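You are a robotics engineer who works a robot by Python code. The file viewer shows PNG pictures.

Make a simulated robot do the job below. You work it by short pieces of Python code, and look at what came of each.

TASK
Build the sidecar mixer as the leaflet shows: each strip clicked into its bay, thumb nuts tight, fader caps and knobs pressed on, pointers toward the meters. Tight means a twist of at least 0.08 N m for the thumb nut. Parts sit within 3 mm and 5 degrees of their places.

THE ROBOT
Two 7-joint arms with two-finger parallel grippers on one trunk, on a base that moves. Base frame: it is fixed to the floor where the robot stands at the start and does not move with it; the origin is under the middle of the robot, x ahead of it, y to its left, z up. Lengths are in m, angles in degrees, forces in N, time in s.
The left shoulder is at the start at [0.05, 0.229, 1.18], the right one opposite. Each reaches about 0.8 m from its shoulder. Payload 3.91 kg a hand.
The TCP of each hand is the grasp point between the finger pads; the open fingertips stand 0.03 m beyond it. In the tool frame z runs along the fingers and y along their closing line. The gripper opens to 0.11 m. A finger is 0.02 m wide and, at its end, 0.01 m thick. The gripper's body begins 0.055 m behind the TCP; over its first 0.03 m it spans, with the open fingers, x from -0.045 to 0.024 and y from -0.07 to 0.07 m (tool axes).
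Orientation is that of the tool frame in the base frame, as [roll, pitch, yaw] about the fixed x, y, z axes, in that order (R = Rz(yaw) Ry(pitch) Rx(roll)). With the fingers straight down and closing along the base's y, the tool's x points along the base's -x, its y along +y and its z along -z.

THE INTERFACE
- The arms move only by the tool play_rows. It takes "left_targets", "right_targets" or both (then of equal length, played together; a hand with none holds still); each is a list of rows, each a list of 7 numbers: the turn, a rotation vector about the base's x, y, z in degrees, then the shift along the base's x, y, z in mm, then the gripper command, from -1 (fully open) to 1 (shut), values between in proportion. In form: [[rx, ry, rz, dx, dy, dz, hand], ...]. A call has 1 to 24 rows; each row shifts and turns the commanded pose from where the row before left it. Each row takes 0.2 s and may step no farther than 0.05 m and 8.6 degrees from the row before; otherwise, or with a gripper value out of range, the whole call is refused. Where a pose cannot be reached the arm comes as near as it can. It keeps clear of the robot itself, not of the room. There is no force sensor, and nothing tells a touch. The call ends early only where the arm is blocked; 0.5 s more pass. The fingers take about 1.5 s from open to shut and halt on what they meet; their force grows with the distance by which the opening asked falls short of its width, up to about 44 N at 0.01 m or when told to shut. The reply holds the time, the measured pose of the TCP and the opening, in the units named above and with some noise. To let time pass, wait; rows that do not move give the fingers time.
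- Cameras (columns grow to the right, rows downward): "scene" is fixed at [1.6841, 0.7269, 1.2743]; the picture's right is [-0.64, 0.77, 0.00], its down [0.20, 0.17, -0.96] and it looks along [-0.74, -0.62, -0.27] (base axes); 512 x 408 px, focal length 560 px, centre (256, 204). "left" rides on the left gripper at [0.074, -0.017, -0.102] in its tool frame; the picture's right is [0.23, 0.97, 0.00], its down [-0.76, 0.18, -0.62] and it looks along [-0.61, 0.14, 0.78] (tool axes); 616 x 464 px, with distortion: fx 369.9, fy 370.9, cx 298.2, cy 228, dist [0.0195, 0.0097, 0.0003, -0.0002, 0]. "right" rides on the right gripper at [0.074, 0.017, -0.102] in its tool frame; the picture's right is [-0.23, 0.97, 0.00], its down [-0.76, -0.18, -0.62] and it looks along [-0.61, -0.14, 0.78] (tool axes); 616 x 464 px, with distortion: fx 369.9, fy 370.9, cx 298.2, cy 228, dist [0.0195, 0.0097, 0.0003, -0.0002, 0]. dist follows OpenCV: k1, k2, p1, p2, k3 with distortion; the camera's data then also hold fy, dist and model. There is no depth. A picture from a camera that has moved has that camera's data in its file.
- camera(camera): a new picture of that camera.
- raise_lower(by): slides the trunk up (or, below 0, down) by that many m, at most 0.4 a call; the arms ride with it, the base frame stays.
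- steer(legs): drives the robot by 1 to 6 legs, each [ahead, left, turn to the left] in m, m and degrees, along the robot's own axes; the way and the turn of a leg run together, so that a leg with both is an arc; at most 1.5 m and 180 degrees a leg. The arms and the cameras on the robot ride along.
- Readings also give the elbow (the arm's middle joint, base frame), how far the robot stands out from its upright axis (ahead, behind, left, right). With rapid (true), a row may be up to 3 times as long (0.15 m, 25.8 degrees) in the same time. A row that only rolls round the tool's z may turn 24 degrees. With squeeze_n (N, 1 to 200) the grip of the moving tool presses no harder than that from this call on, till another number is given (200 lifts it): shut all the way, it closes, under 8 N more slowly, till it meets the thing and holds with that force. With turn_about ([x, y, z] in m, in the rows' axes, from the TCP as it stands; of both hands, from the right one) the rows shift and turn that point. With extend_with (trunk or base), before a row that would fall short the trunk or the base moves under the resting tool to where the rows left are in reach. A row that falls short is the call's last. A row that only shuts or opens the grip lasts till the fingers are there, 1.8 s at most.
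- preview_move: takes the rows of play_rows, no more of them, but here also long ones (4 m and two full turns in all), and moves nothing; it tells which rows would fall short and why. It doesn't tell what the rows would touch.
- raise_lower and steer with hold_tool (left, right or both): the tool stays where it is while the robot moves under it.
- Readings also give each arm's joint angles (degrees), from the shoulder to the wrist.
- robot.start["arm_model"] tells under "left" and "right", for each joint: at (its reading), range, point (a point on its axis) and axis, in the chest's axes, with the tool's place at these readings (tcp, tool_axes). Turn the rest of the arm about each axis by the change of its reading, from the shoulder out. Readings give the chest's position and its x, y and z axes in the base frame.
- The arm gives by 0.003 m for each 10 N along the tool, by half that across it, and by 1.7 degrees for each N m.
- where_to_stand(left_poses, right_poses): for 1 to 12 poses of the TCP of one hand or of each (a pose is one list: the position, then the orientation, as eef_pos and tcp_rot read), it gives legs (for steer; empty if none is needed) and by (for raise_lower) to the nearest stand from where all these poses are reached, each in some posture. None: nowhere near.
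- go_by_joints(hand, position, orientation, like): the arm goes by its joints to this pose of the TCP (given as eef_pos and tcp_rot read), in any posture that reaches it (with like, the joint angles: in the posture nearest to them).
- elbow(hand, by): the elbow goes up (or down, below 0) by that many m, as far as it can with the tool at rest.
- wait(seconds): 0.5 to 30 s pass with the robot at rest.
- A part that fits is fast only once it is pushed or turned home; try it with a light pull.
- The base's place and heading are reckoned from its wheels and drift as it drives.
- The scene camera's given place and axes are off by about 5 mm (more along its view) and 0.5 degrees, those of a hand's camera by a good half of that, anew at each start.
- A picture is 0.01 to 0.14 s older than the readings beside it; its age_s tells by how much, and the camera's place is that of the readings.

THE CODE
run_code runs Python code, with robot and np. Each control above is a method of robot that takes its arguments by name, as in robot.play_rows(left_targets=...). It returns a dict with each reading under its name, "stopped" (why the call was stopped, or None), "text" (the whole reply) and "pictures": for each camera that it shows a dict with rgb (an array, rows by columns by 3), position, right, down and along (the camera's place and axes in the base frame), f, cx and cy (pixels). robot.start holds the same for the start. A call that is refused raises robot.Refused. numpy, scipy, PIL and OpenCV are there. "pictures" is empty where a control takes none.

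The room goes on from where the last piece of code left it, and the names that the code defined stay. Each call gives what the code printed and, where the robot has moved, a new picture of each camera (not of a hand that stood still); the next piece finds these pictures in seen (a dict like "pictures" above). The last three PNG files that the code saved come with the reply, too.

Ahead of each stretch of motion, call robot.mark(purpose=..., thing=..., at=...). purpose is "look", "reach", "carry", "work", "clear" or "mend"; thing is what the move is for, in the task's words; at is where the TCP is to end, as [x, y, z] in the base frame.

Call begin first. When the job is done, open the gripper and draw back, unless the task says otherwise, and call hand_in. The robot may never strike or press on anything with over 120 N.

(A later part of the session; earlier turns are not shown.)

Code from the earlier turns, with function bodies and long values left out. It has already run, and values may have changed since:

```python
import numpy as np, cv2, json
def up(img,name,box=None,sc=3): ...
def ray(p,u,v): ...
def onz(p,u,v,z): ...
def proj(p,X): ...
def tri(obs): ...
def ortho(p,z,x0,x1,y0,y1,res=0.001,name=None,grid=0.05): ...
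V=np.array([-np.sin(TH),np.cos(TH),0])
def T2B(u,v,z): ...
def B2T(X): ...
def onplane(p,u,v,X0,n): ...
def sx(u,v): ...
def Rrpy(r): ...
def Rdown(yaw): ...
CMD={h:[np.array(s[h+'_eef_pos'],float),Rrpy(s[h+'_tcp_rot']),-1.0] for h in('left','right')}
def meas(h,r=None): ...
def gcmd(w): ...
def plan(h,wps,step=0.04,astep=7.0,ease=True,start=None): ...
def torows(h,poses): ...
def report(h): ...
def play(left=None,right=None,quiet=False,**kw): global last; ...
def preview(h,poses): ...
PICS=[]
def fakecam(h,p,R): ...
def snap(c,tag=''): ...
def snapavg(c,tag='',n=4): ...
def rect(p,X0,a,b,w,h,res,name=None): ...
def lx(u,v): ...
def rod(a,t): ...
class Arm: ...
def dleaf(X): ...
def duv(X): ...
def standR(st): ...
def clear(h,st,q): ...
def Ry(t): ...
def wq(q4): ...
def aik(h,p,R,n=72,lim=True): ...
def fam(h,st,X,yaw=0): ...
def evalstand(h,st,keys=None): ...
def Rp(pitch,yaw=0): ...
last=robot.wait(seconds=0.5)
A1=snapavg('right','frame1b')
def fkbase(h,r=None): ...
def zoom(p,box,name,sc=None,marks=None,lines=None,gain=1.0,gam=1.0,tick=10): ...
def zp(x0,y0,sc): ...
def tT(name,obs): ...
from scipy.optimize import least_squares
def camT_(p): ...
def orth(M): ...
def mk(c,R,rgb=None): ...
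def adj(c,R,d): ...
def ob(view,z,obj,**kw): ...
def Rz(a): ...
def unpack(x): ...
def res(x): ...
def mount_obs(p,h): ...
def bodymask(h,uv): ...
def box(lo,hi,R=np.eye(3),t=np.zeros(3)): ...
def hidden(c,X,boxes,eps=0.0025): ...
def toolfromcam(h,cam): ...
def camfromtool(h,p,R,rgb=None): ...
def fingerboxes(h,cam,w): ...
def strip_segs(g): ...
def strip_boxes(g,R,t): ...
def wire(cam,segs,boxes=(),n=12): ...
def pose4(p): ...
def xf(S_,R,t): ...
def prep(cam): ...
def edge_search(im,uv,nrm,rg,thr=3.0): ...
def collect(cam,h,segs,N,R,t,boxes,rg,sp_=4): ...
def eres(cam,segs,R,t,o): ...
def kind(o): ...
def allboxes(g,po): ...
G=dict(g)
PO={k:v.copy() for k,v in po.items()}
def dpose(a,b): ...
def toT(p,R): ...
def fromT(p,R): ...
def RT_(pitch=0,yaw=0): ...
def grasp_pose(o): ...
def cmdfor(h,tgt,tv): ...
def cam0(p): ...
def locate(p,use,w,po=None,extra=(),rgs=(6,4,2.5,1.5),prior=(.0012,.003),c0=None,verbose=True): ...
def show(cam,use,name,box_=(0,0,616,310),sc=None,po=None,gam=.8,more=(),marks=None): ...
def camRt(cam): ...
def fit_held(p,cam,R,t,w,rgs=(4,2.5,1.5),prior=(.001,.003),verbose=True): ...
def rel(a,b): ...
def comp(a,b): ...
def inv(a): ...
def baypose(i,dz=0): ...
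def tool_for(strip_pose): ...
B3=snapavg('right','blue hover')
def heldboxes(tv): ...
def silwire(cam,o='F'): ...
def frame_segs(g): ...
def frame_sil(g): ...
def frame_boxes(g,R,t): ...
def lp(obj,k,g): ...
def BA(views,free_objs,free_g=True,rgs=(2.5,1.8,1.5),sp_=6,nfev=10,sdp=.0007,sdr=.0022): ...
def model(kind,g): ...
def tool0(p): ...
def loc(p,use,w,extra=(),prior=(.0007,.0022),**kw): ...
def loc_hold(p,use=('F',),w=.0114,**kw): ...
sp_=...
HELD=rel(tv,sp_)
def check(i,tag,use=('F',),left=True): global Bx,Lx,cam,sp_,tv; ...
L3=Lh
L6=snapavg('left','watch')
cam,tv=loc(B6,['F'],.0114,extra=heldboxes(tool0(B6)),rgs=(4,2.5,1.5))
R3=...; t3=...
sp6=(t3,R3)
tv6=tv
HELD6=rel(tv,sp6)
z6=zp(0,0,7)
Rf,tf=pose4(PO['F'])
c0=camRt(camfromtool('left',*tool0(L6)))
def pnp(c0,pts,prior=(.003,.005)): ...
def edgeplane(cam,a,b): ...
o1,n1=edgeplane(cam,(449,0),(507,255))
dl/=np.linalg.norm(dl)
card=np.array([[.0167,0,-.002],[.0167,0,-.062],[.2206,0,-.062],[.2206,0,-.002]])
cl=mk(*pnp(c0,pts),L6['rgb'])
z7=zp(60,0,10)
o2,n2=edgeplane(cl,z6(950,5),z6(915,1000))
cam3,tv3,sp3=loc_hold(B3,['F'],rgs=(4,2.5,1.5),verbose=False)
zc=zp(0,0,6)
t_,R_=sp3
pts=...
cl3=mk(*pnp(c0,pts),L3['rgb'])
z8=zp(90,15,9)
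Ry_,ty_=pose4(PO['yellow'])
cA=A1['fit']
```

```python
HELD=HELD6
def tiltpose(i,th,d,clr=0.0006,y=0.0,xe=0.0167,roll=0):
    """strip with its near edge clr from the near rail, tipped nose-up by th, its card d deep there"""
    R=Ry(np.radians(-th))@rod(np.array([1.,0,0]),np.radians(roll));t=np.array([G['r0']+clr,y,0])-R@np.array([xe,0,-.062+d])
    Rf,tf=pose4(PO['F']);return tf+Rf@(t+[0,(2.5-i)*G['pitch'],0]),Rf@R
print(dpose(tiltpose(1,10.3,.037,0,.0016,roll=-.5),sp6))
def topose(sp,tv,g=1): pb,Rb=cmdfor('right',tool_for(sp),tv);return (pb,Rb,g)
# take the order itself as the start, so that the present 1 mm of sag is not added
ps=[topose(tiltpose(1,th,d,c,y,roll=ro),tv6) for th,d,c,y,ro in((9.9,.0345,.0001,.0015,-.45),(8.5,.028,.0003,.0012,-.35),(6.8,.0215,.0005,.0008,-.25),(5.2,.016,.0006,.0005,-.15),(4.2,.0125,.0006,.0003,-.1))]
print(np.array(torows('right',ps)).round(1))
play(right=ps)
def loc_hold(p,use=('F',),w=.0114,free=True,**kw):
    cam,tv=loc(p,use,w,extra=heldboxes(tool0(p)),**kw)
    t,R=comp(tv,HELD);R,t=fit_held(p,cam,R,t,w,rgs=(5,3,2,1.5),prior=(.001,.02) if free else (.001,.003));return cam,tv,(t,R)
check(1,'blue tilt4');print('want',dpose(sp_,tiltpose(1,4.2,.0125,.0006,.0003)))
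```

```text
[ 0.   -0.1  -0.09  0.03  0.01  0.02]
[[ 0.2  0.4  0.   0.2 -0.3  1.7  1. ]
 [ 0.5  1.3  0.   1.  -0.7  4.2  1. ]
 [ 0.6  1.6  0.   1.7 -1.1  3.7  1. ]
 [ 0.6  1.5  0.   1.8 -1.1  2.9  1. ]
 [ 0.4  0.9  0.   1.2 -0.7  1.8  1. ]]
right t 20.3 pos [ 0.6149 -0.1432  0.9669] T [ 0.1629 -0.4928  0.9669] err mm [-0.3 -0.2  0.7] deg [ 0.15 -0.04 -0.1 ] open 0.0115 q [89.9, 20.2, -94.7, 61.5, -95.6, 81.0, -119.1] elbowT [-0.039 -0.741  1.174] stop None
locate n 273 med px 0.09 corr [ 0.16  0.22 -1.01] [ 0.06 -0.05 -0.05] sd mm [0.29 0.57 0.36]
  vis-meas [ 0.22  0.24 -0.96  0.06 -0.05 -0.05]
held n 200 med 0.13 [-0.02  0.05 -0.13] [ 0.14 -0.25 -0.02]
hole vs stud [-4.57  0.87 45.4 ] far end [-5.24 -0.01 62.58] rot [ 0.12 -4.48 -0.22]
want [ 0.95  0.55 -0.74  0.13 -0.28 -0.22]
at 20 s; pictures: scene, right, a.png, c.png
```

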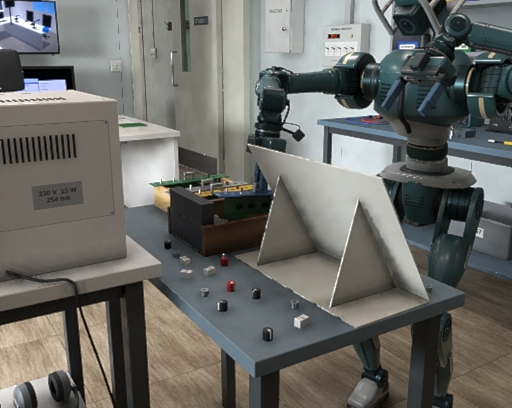

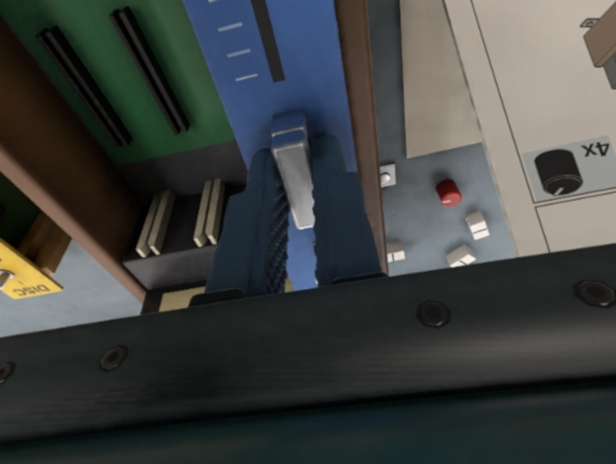

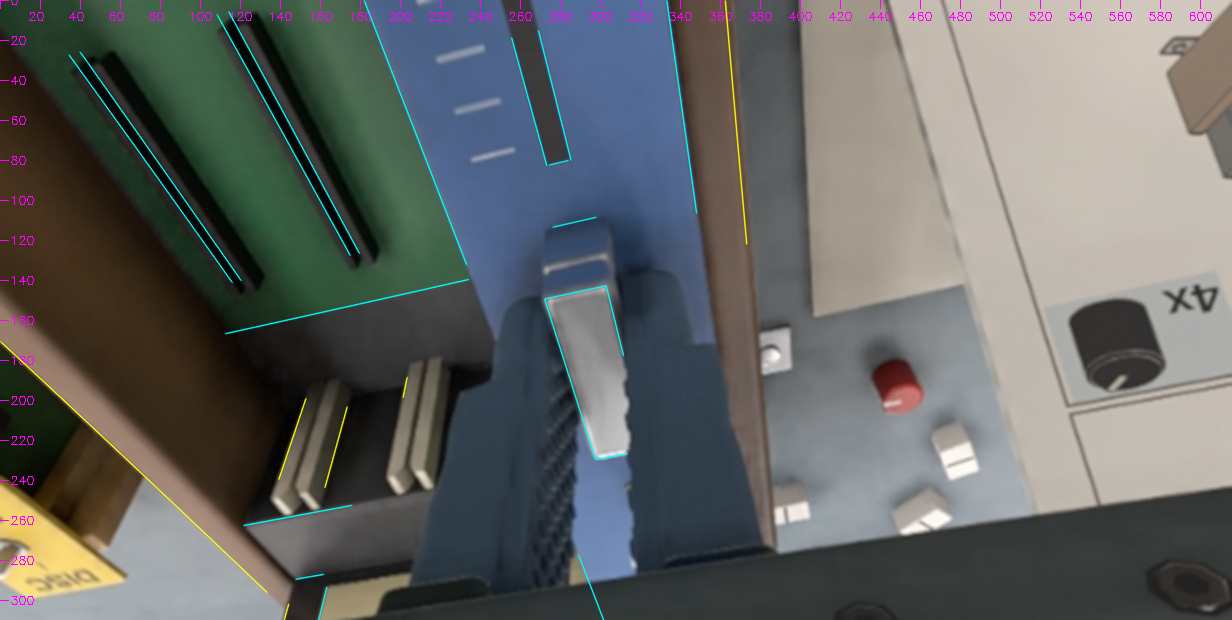

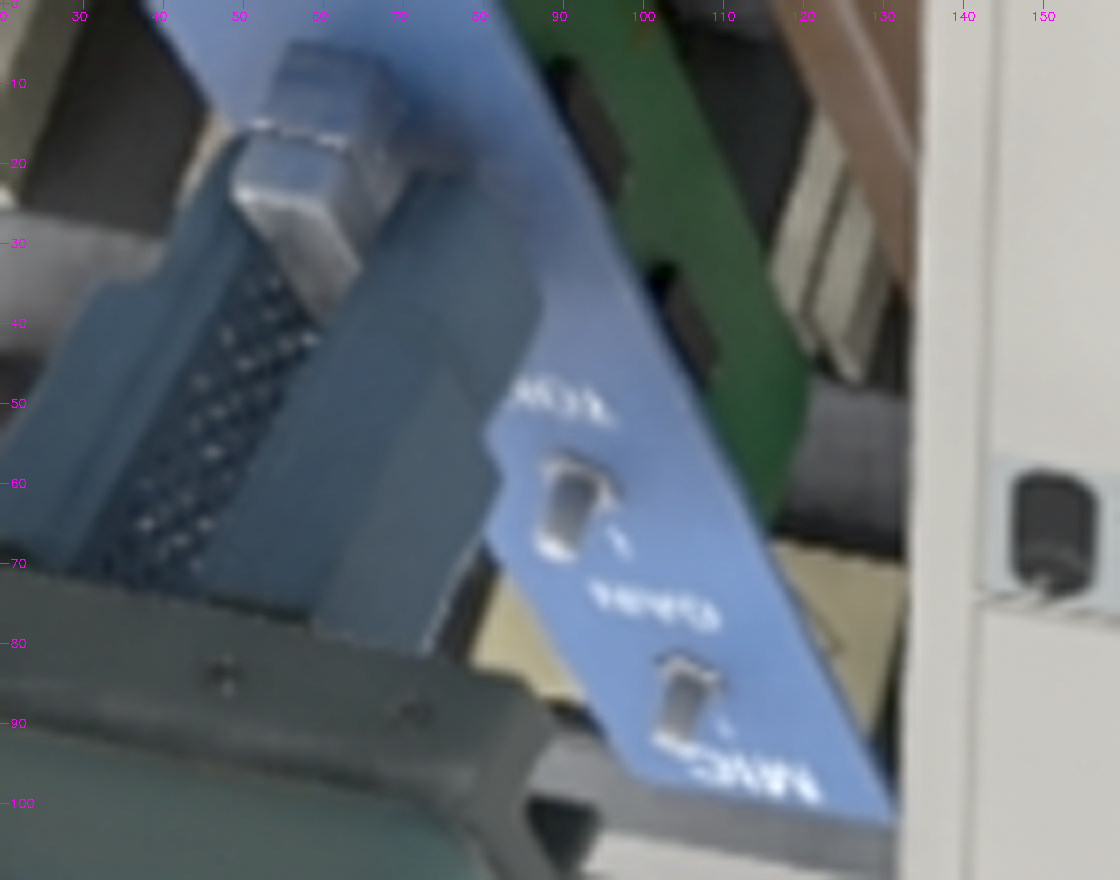

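```python
tvp=tool_for(tiltpose(1,4.2,.0125,.0006,.0003,roll=-.1))
ps=[topose(tiltpose(1,th,d,c,y,roll=ro),tvp) for th,d,c,y,ro in((3.4,.0125,.0005,.0002,-.1),(2.4,.0125,.0005,.0002,-.1),(1.3,.013,.0006,.0002,-.1),(0.2,.014,.0007,.0002,-.1))]
play(right=ps)
check(1,'blue level')
```

```text
right t 21.5 pos [ 0.6199 -0.1461  0.9572] T [ 0.1686 -0.494   0.9572] err mm [-1.4 -0.9 -0.6] deg [-0.05 -0.29 -0.02] open 0.0115 q [88.7, 17.5, -93.8, 54.1, -92.7, 82.5, -124.3] elbowT [-0.038 -0.73   1.168] stop None
locate n 258 med px 0.08 corr [0.24 1.48 0.09] [-0.   -0.    0.01] sd mm [0.26 0.25 0.26]
  vis-meas [ 0.25  1.49  0.09 -0.   -0.    0.01]
held n 199 med 0.16 [-0.01  0.12 -0.22] [ 0.14 -0.4   0.03]
hole vs stud [-1.67  0.52 44.  ] far end [-1.69  0.44 47.41] rot [-0.04 -0.89 -0.02]
at 22 s; pictures: scene, right, a.png, c.png
```

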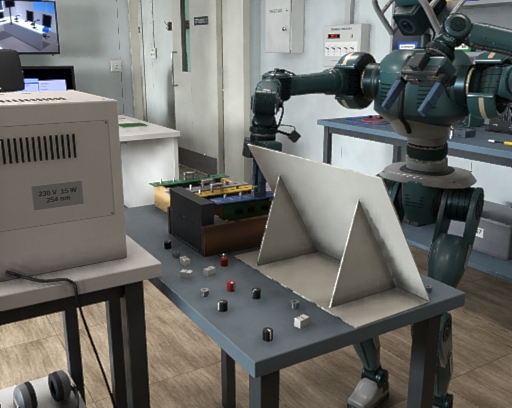

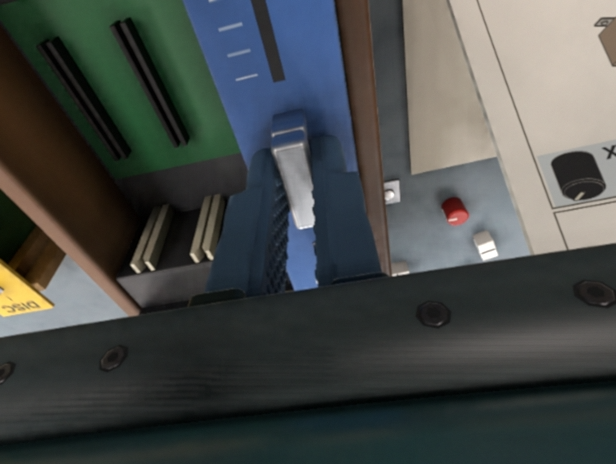

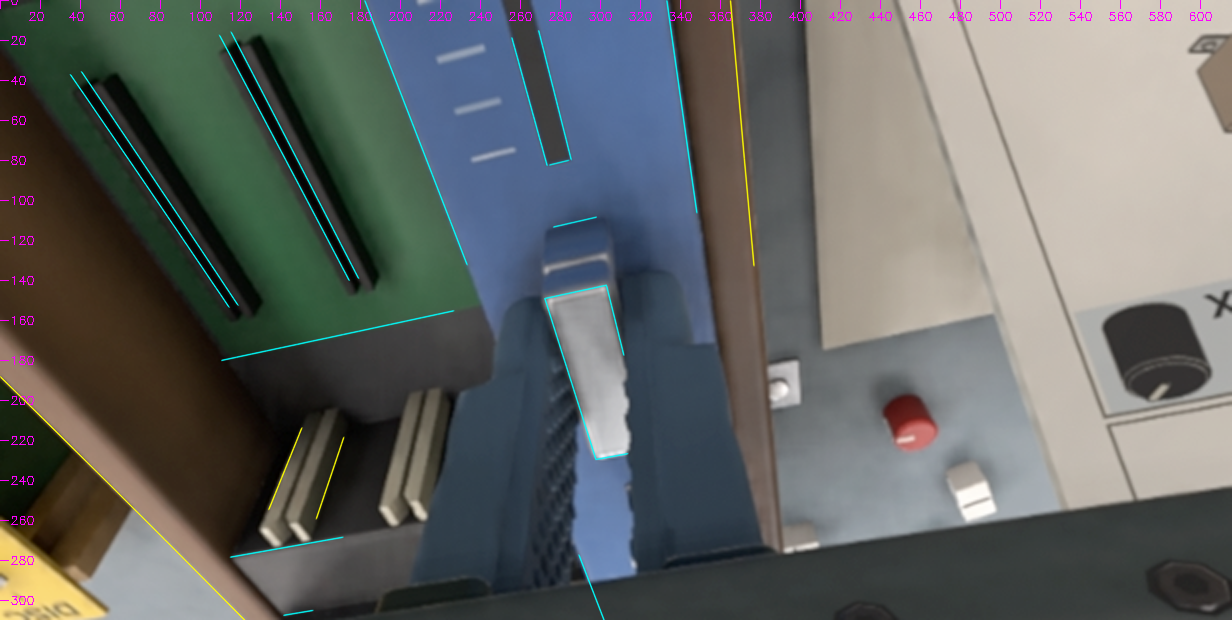

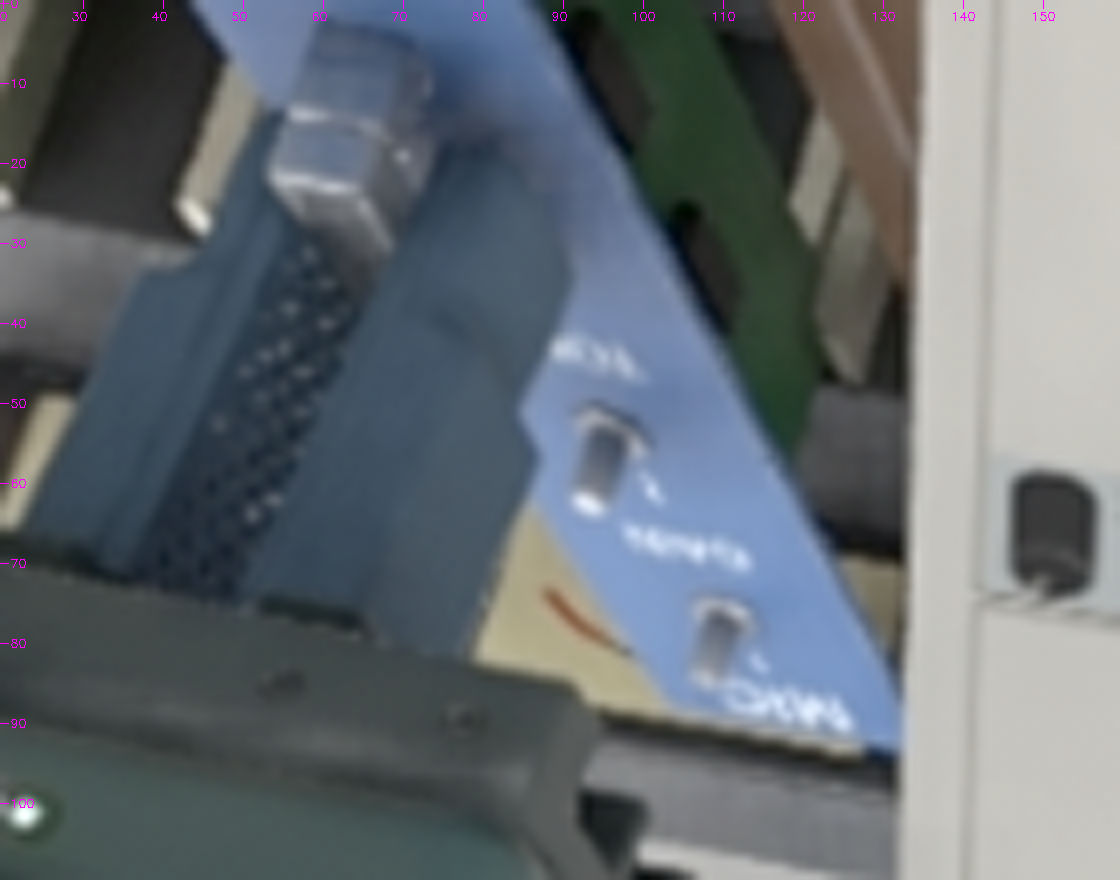

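```python
HELD=rel(tv,sp_)
def bayp(i,dz,x=0,y=0,th=0):
    t,R=baypose(i,dz);c=np.array([.118,0,-.02]);R2=R@Ry(np.radians(-th));return t+R@(np.array([x,y,0])+c)-R2@c,R2
robot.mark(purpose='carry',thing='blue MIC strip',at=list(T2B(*tool_for(baypose(1))[0])))
ps=[topose(bayp(1,dz,x,.0002,th),tv) for dz,x,th in((.043,-.0012,.4),(.037,-.0012,.2),(.030,-.0012,.2),(.023,-.0012,.2),(.017,-.0012,.2))]
play(right=ps)
check(1,'blue 17')
```

```text
right t 22.9 pos [ 0.621  -0.1456  0.9293] T [ 0.1695 -0.4932  0.9293] err mm [-1.   0.1  0.4] deg [ 0.04 -0.2  -0.14] open 0.0115 q [86.0, 16.7, -94.3, 52.2, -93.2, 80.4, -125.2] elbowT [-0.038 -0.719  1.155] stop None
locate n 330 med px 0.14 corr [-0.14 -0.02 -0.23] [-0.01 -0.01  0.02] sd mm [0.19 0.32 0.25]
  vis-meas [-0.12 -0.02 -0.22 -0.01 -0.01  0.02]
held n 199 med 0.15 [-0.05  0.02  0.05] [-0.    0.03 -0.03]
hole vs stud [-1.72  0.13 17.55] far end [-1.72 -0.37 17.81] rot [ 0.04 -0.07 -0.13]
at 23 s; pictures: scene, right, a.png, c.png
```

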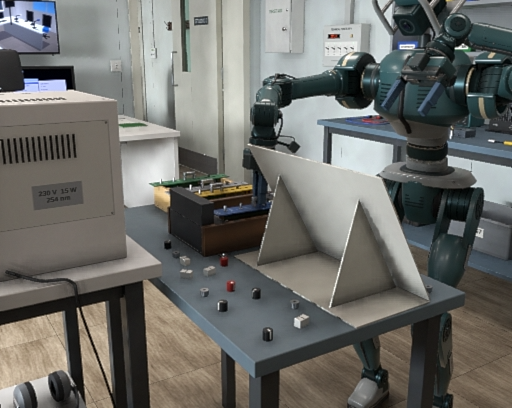

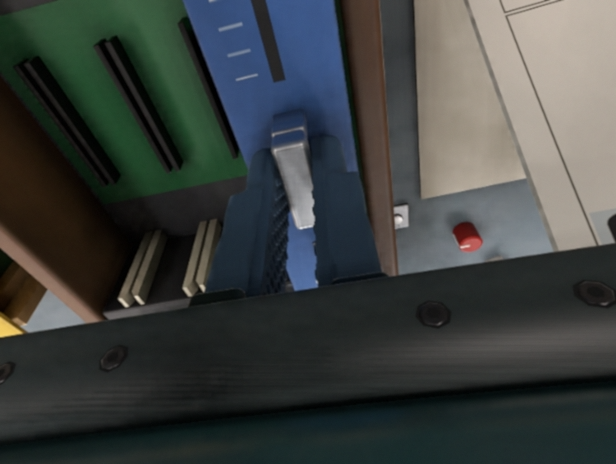

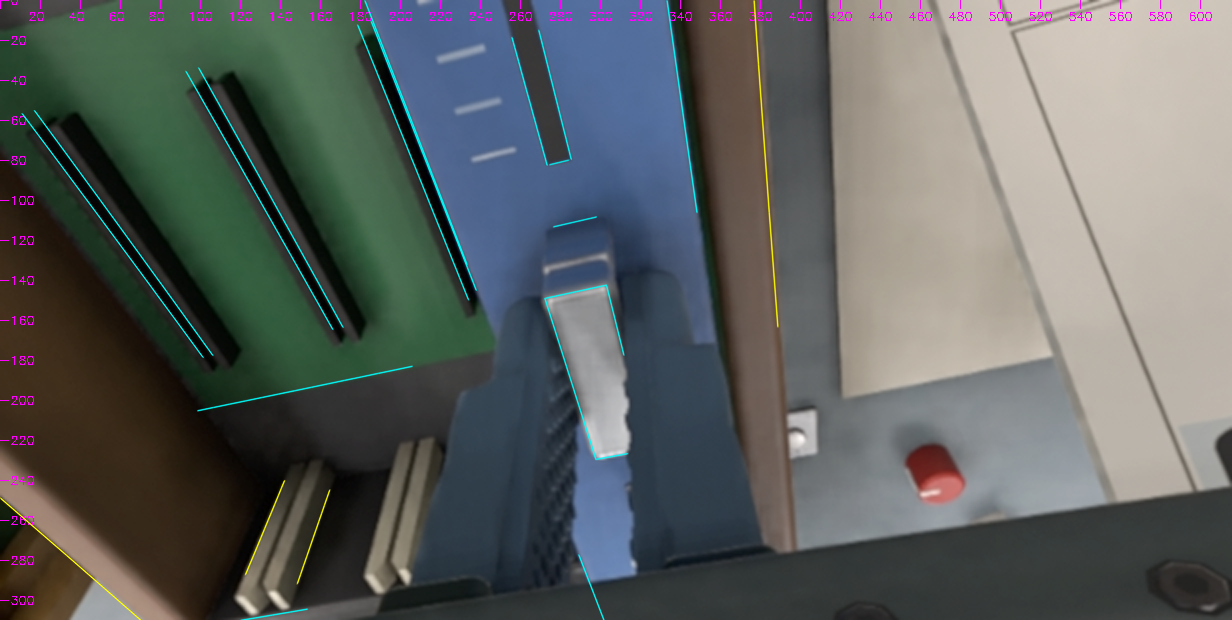

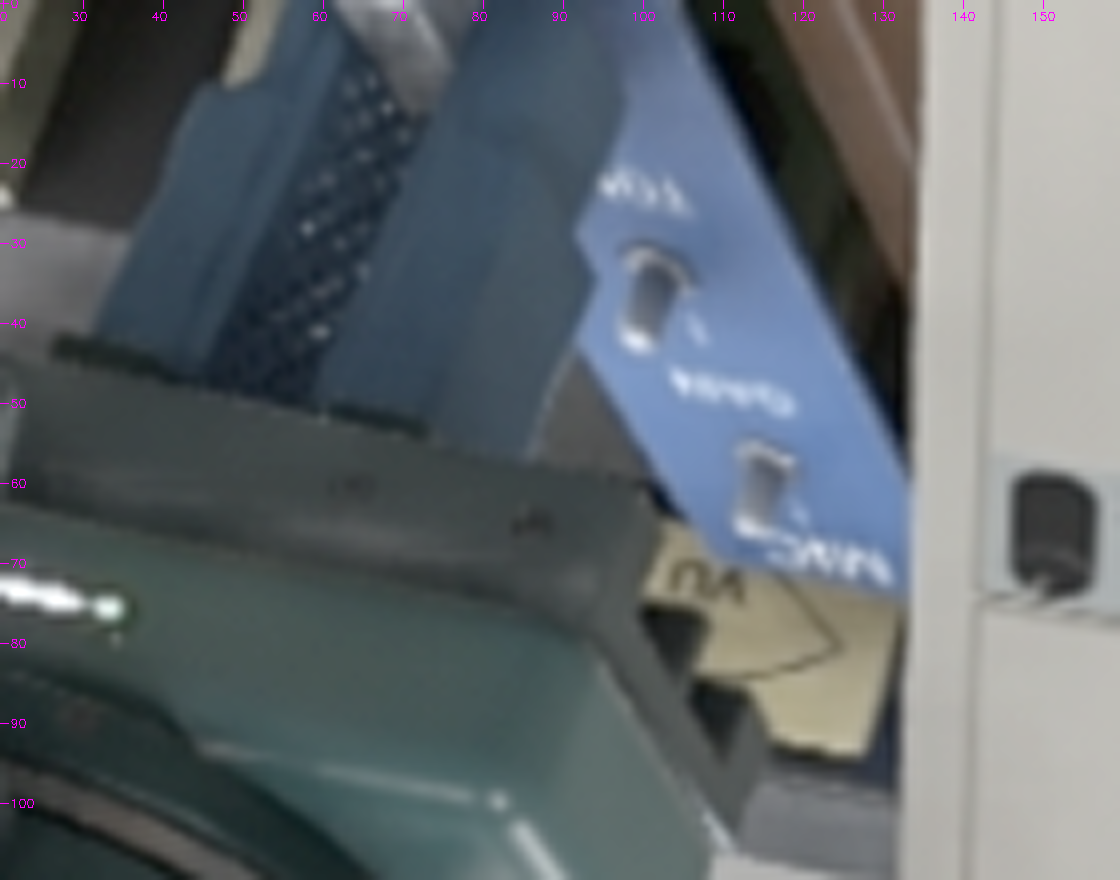

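```python
ps=[topose(bayp(1,dz,x,0,0),tv) for dz,x in((.0155,-.0007),(.0125,-.0007),(.009,-.0007),(.005,-.0007))]
play(right=ps)
check(1,'blue 5')
```

```text
right t 24.1 pos [ 0.6225 -0.1462  0.9166] T [ 0.1711 -0.4933  0.9166] err mm [-0.5 -0.3  0.3] deg [-0.23 -0.21 -0.36] open 0.0115 q [84.9, 15.8, -94.6, 50.4, -93.5, 79.5, -125.9] elbowT [-0.04  -0.715  1.147] stop None
locate n 334 med px 0.08 corr [-0.19  1.14  0.31] [-0.1   0.04  0.11] sd mm [0.22 0.3  0.3 ]
  vis-meas [-0.21  1.13  0.29 -0.1   0.04  0.11]
held n 199 med 0.15 [ 0.01  0.01 -0.04] [ 0.14 -0.05  0.01]
hole vs stud [-0.17  0.96  5.19] far end [-0.17  0.51  5.58] rot [-0.2  -0.1  -0.12]
at 24 s; pictures: scene, right, a.png, c.png
```

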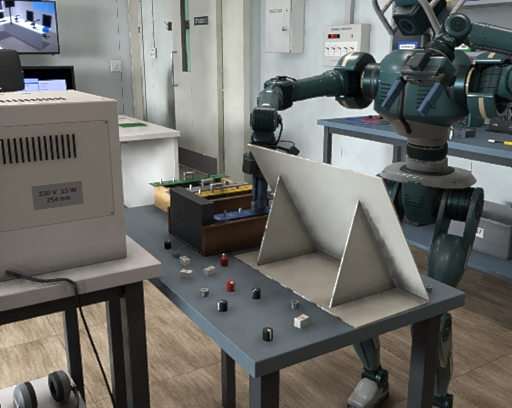

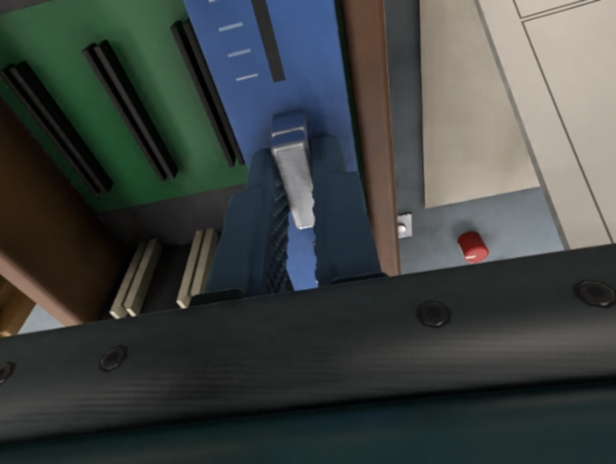

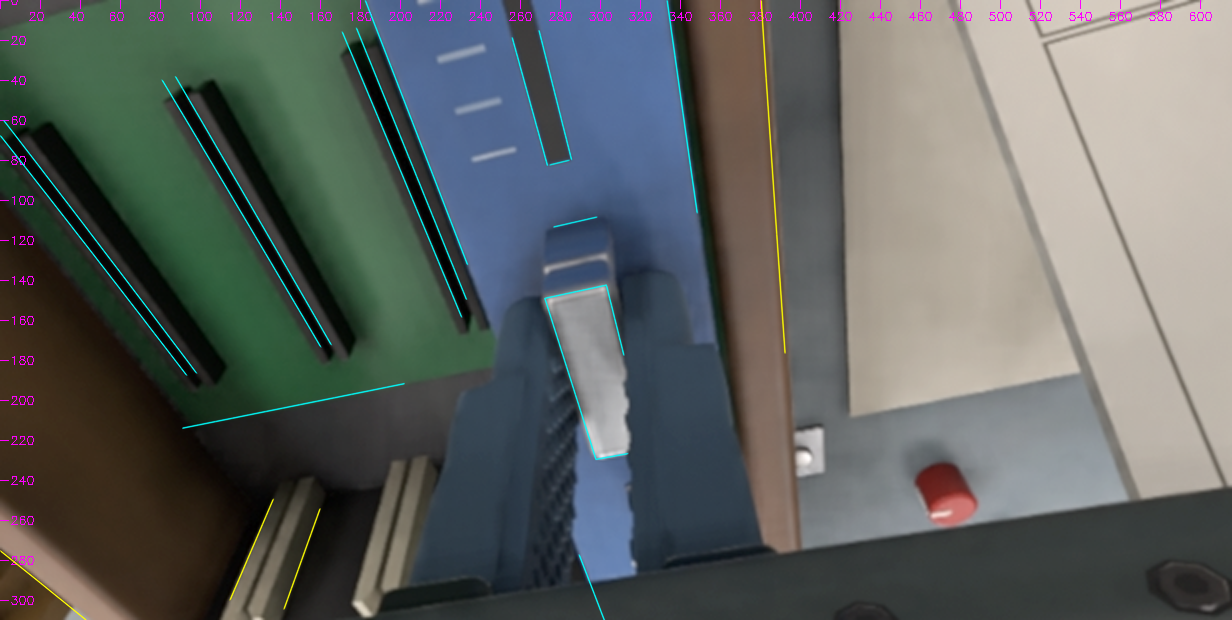

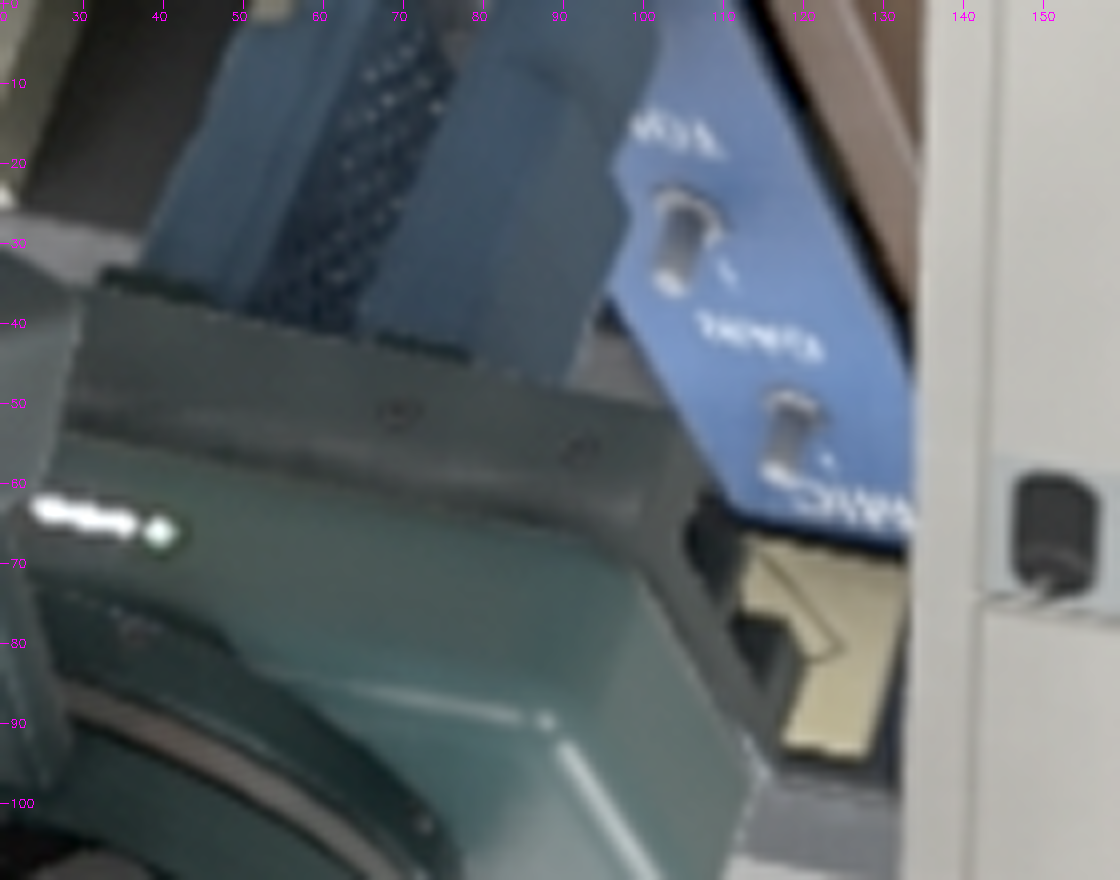

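```python
robot.mark(purpose='work',thing='blue MIC strip: click it in',at=list(T2B(*tool_for(baypose(1))[0])))
p0,R0,_=CMD['right'];z0=rel(baypose(1),sp_)[0][2]-(meas('right')[0][2]-p0[2])   # ordered height of the plate
zs=meas('right')[0][2]-rel(baypose(1),sp_)[0][2]
for dz in(0.0,-0.004,-0.008):
    play(right=plan('right',[(p0+[0,0,dz-z0],R0,1)],step=0.003,ease=False),quiet=True)
    print('order',dz,'height mm %.1f'%((meas('right')[0][2]-zs)*1000),(meas('right')[0]-CMD['right'][0])*1000,last['chest position'])
check(1,'blue pressed')
```

```text
order 0.0 height mm 0.9 [-0.5132 -0.3006  0.8926] [-0.0005, -0.0003, 1.1763]
order -0.004 height mm 0.9 [-0.5132 -0.3006  4.8926] [-0.0006, 0.0001, 1.1763]
order -0.008 height mm 0.9 [-0.5132 -0.3006  8.8926] [-0.0022, 0.0004, 1.176]
locate n 331 med px 0.06 corr [-0.14  0.61  0.11] [-0.1   0.02 -0.1 ] sd mm [0.37 0.25 0.45]
  vis-meas [-0.21  0.33  0.11 -0.1   0.02 -0.1 ]
held n 200 med 0.13 [ 0.02 -0.01 -0.05] [ 0.25 -0.04  0.02]
hole vs stud [-0.46  0.34  1.73] far end [-0.46 -0.04  0.21] rot [ 0.21  0.4  -0.1 ]
at 26 s; pictures: scene, right, a.png, c.png
```

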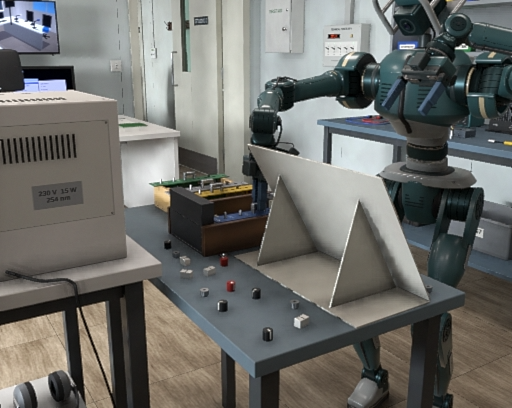

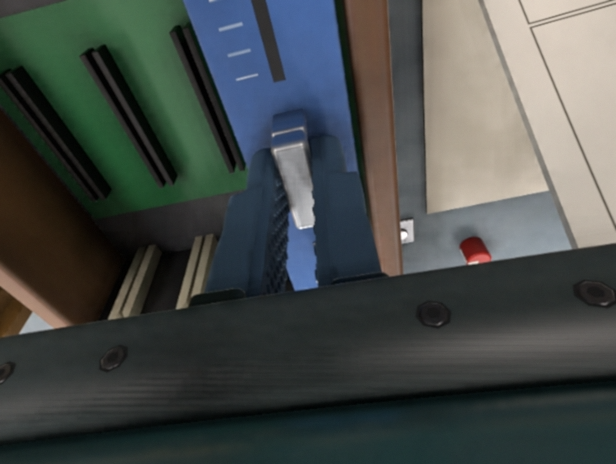

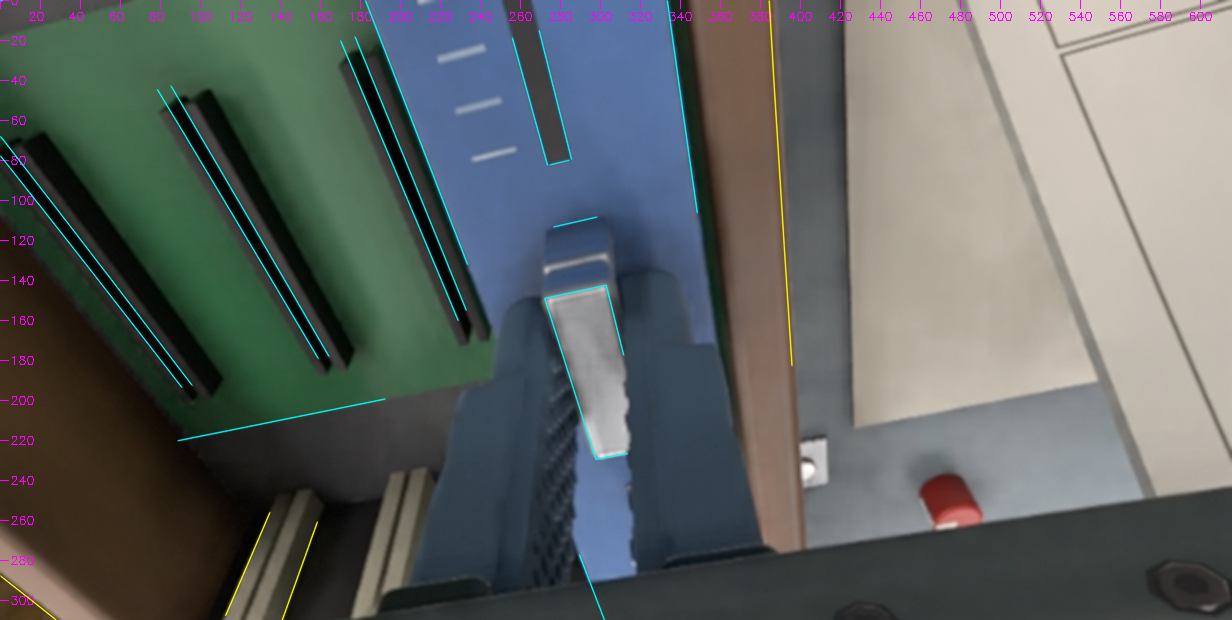

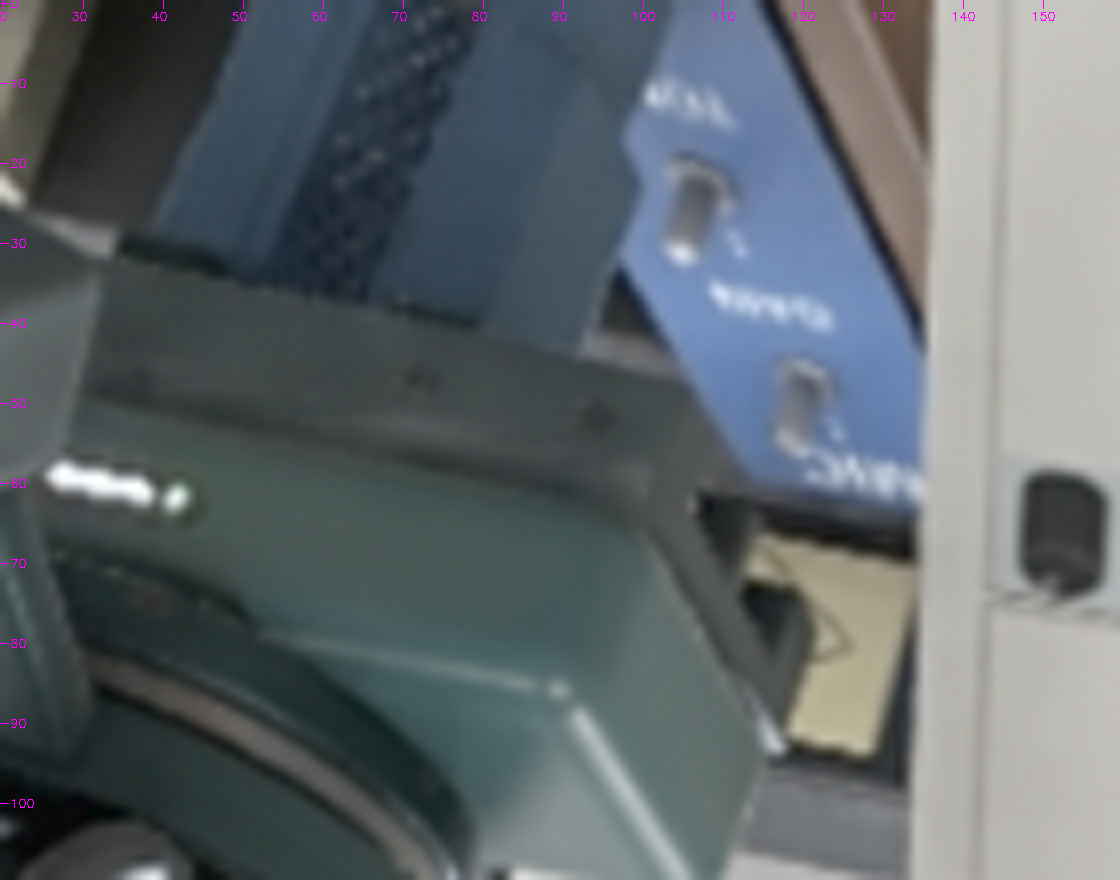

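```python
play(right=plan('right',[(p0+[0,0,-0.012-z0],R0,1)],step=0.003,ease=False),quiet=True)
print('height mm %.1f'%((meas('right')[0][2]-zs)*1000),(meas('right')[0]-CMD['right'][0])*1000,last['chest position'],last['right_opening'])
check(1,'blue pressed2',left=False)
play(right=plan('right',[(p0+[0,0,0.0035-z0],R0,1)],step=0.006,ease=False),quiet=True)
print('height mm %.1f'%((meas('right')[0][2]-zs)*1000),(meas('right')[0]-CMD['right'][0])*1000,last['chest position'])
check(1,'blue pull')
```

```text
height mm 0.9 [-0.5132 -0.3006 12.8926] [-0.0024, 0.0005, 1.1765] 0.0115
locate n 329 med px 0.06 corr [-0.09  0.68  0.1 ] [-0.11  0.02 -0.11] sd mm [0.36 0.25 0.42]
  vis-meas [-0.16  0.35  0.1  -0.11  0.02 -0.11]
held n 200 med 0.14 [ 0.03 -0.01 -0.06] [ 0.25 -0.04  0.02]
hole vs stud [-0.41  0.38  1.71] far end [-0.41 -0.07  0.2 ] rot [ 0.19  0.39 -0.12]
height mm 0.9 [-0.5132 -0.3006 -2.6074] [0.002, -0.0003, 1.1756]
locate n 330 med px 0.06 corr [-0.09  0.69  0.11] [-0.12  0.03 -0.11] sd mm [0.36 0.25 0.43]
  vis-meas [-0.17  0.35  0.1  -0.12  0.03 -0.11]
held n 199 med 0.13 [ 0.02  0.02 -0.06] [ 0.21 -0.01  0.02]
hole vs stud [-0.43  0.39  1.8 ] far end [-0.44 -0.06  0.15] rot [ 0.15  0.43 -0.12]
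at 28 s; pictures: scene, a.png, c.png
```

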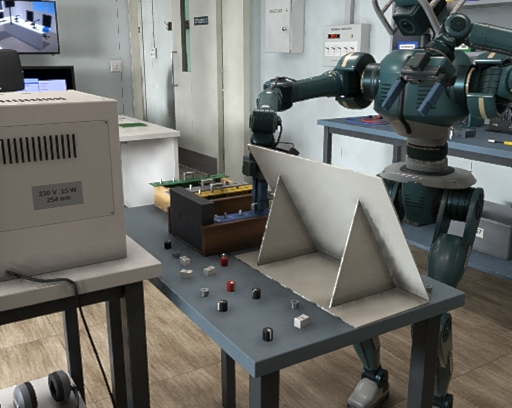

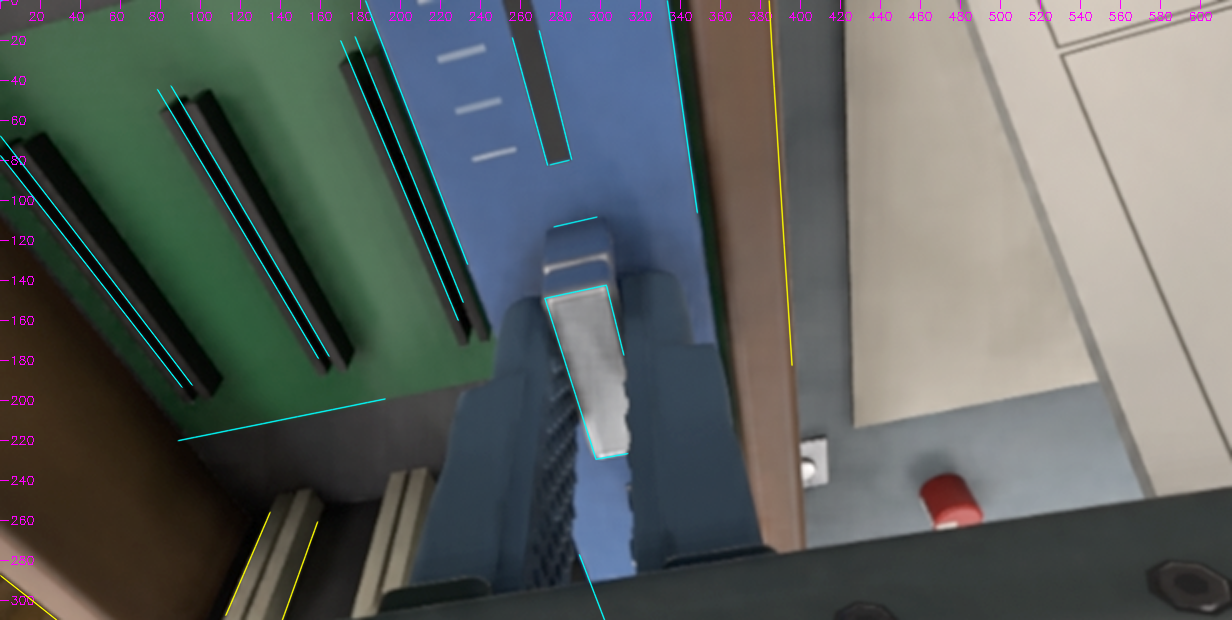

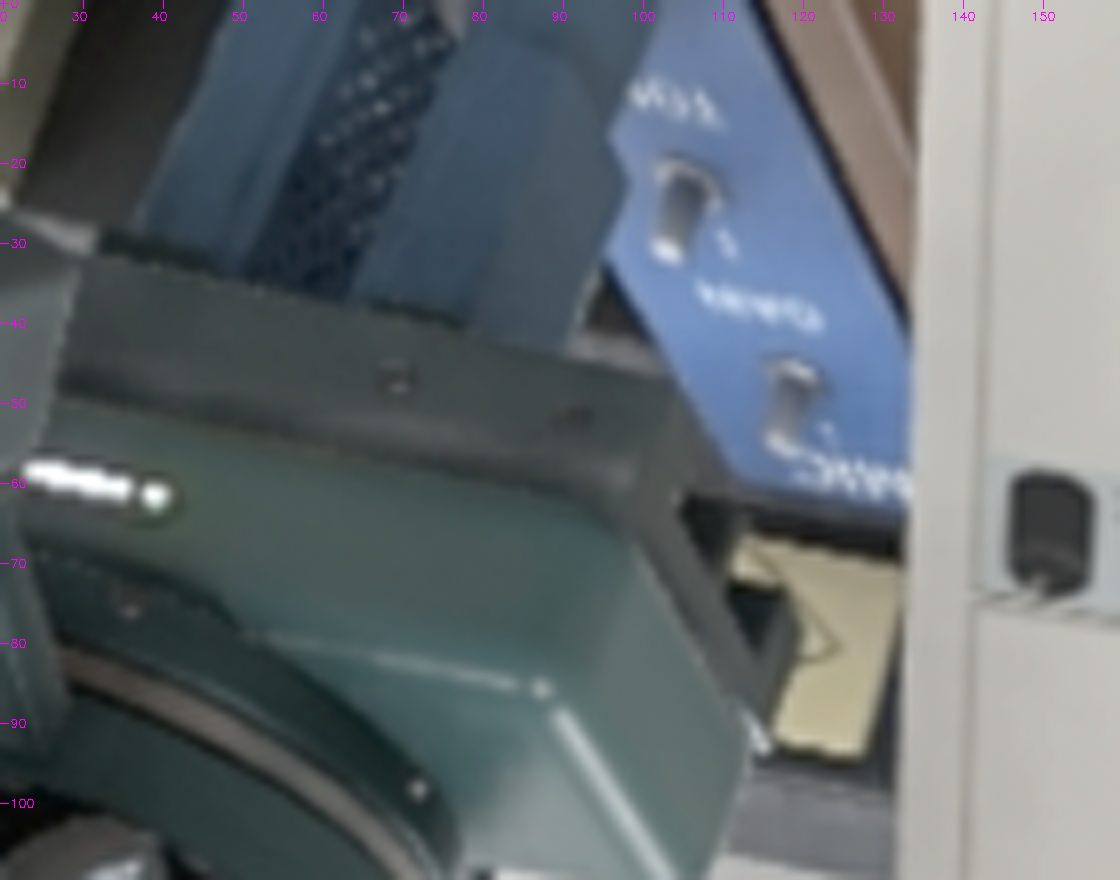

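```python
PO['blue']=np.r_[baypose(1,.0008)[0],PO['F'][3]]
OFF=np.zeros(3)   # mean of (true - order), T frame
def cmdT(tp,g): pb,Rb=fromT(tp[0]-OFF,tp[1]);return (pb,Rb,g)
# mean offset between order and tool over the free poses so far
E=[dpose(tool0(p),toT(*p['cmd'])) for p in PICS if p['cam']=='right' and p['tag'] in('frame1b','mid','blue','blue pre','blue gripped','blue hover','blue mouth','blue tilt4','blue level','blue 17','blue 5')]
print(np.array(E));print(np.mean(E,0),np.std(E,0))
OFF=np.mean(E,0)[:3]/1000
GR=(np.array([0.119,0,0.036]),RT_(15))
def release_and_fetch(nxt,label):
    pm,_=meas('right');R0=CMD['right'][1];p0=CMD['right'][0].copy();p0[2]=pm[2]
    robot.mark(purpose='clear',thing='strip in its bay',at=list(p0+[0,0,.035]))
    gw=gcmd(.032)
    play(right=[(p0,R0,1.0),(p0,R0,gw)],quiet=True)
    gp=grasp_pose(nxt);a=cmdT(gp,gw)
    robot.mark(purpose='reach',thing=label,at=list(T2B(*gp[0])))
    ps=plan('right',[(p0+[0,0,.024],R0,gw),(p0+[0,0,.04]-V*.02,R0,gw),(a[0]+[0,0,.042]+V*.025,a[1],gw),(a[0]+[0,0,.028],a[1],gw)],step=.036)
    ps+=plan('right',[a],step=.012,start=ps[-1],ease=False)
    play(right=ps)
release_and_fetch('green','green PHONE strip')
Bg=snapavg('right','green open');cam,tv=loc(Bg,['green','grey'],.032,rgs=(5,3,1.5));print('vis-gp',dpose(tv,grasp_pose('green')))
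show(cam,['green','grey'],'a.png',(100,0,600,290),3)
```

```text
[[ 2.56  1.11 -0.5   0.1   0.1  -0.07]
 [ 0.91 -2.    1.3   0.19  0.2   0.05]
 [-1.36  1.03 -2.3   0.19  0.2  -0.05]
 [ 0.77 -1.25 -1.58  0.05  0.46 -0.27]
 [-0.3   0.15 -0.16  0.16  0.09 -0.18]
 [-1.15 -0.81 -0.28  0.17  0.09 -0.04]
 [ 1.5  -0.44  0.54 -0.02 -0.08  0.18]
 [-0.2  -0.31  0.72  0.15  0.   -0.1 ]
 [-1.02 -1.32 -0.58  0.04 -0.29 -0.02]
 [-0.98 -0.19  0.36  0.1  -0.18 -0.14]
 [-0.4  -0.47  0.3  -0.16 -0.27 -0.36]]
[ 0.03   -0.4091 -0.1982  0.0882  0.0291 -0.0909] [1.1938 0.9036 0.9892 0.1017 0.2141 0.1407]
right t 32.3 pos [ 0.4731 -0.5518  0.9114] T [ 0.1521 -0.9252  0.9114] err mm [ 0.  -0.4  1.2] deg [ 0.09 -0.03 -0.17] open 0.0324 q [79.9, 77.6, -93.4, 80.0, -95.9, 62.8, -156.6] elbowT [-0.177 -1.006  1.164] stop None
locate n 189 med px 0.13 corr [-0.23  0.79 -0.12] [-0.21  0.09  0.11] sd mm [0.13 0.22 0.19]
  vis-meas [-0.31  0.68 -0.19 -0.21  0.09  0.11]
vis-gp [-0.18  0.69  1.2  -0.11  0.09 -0.06]
at 32 s; pictures: scene, right, a.png
```

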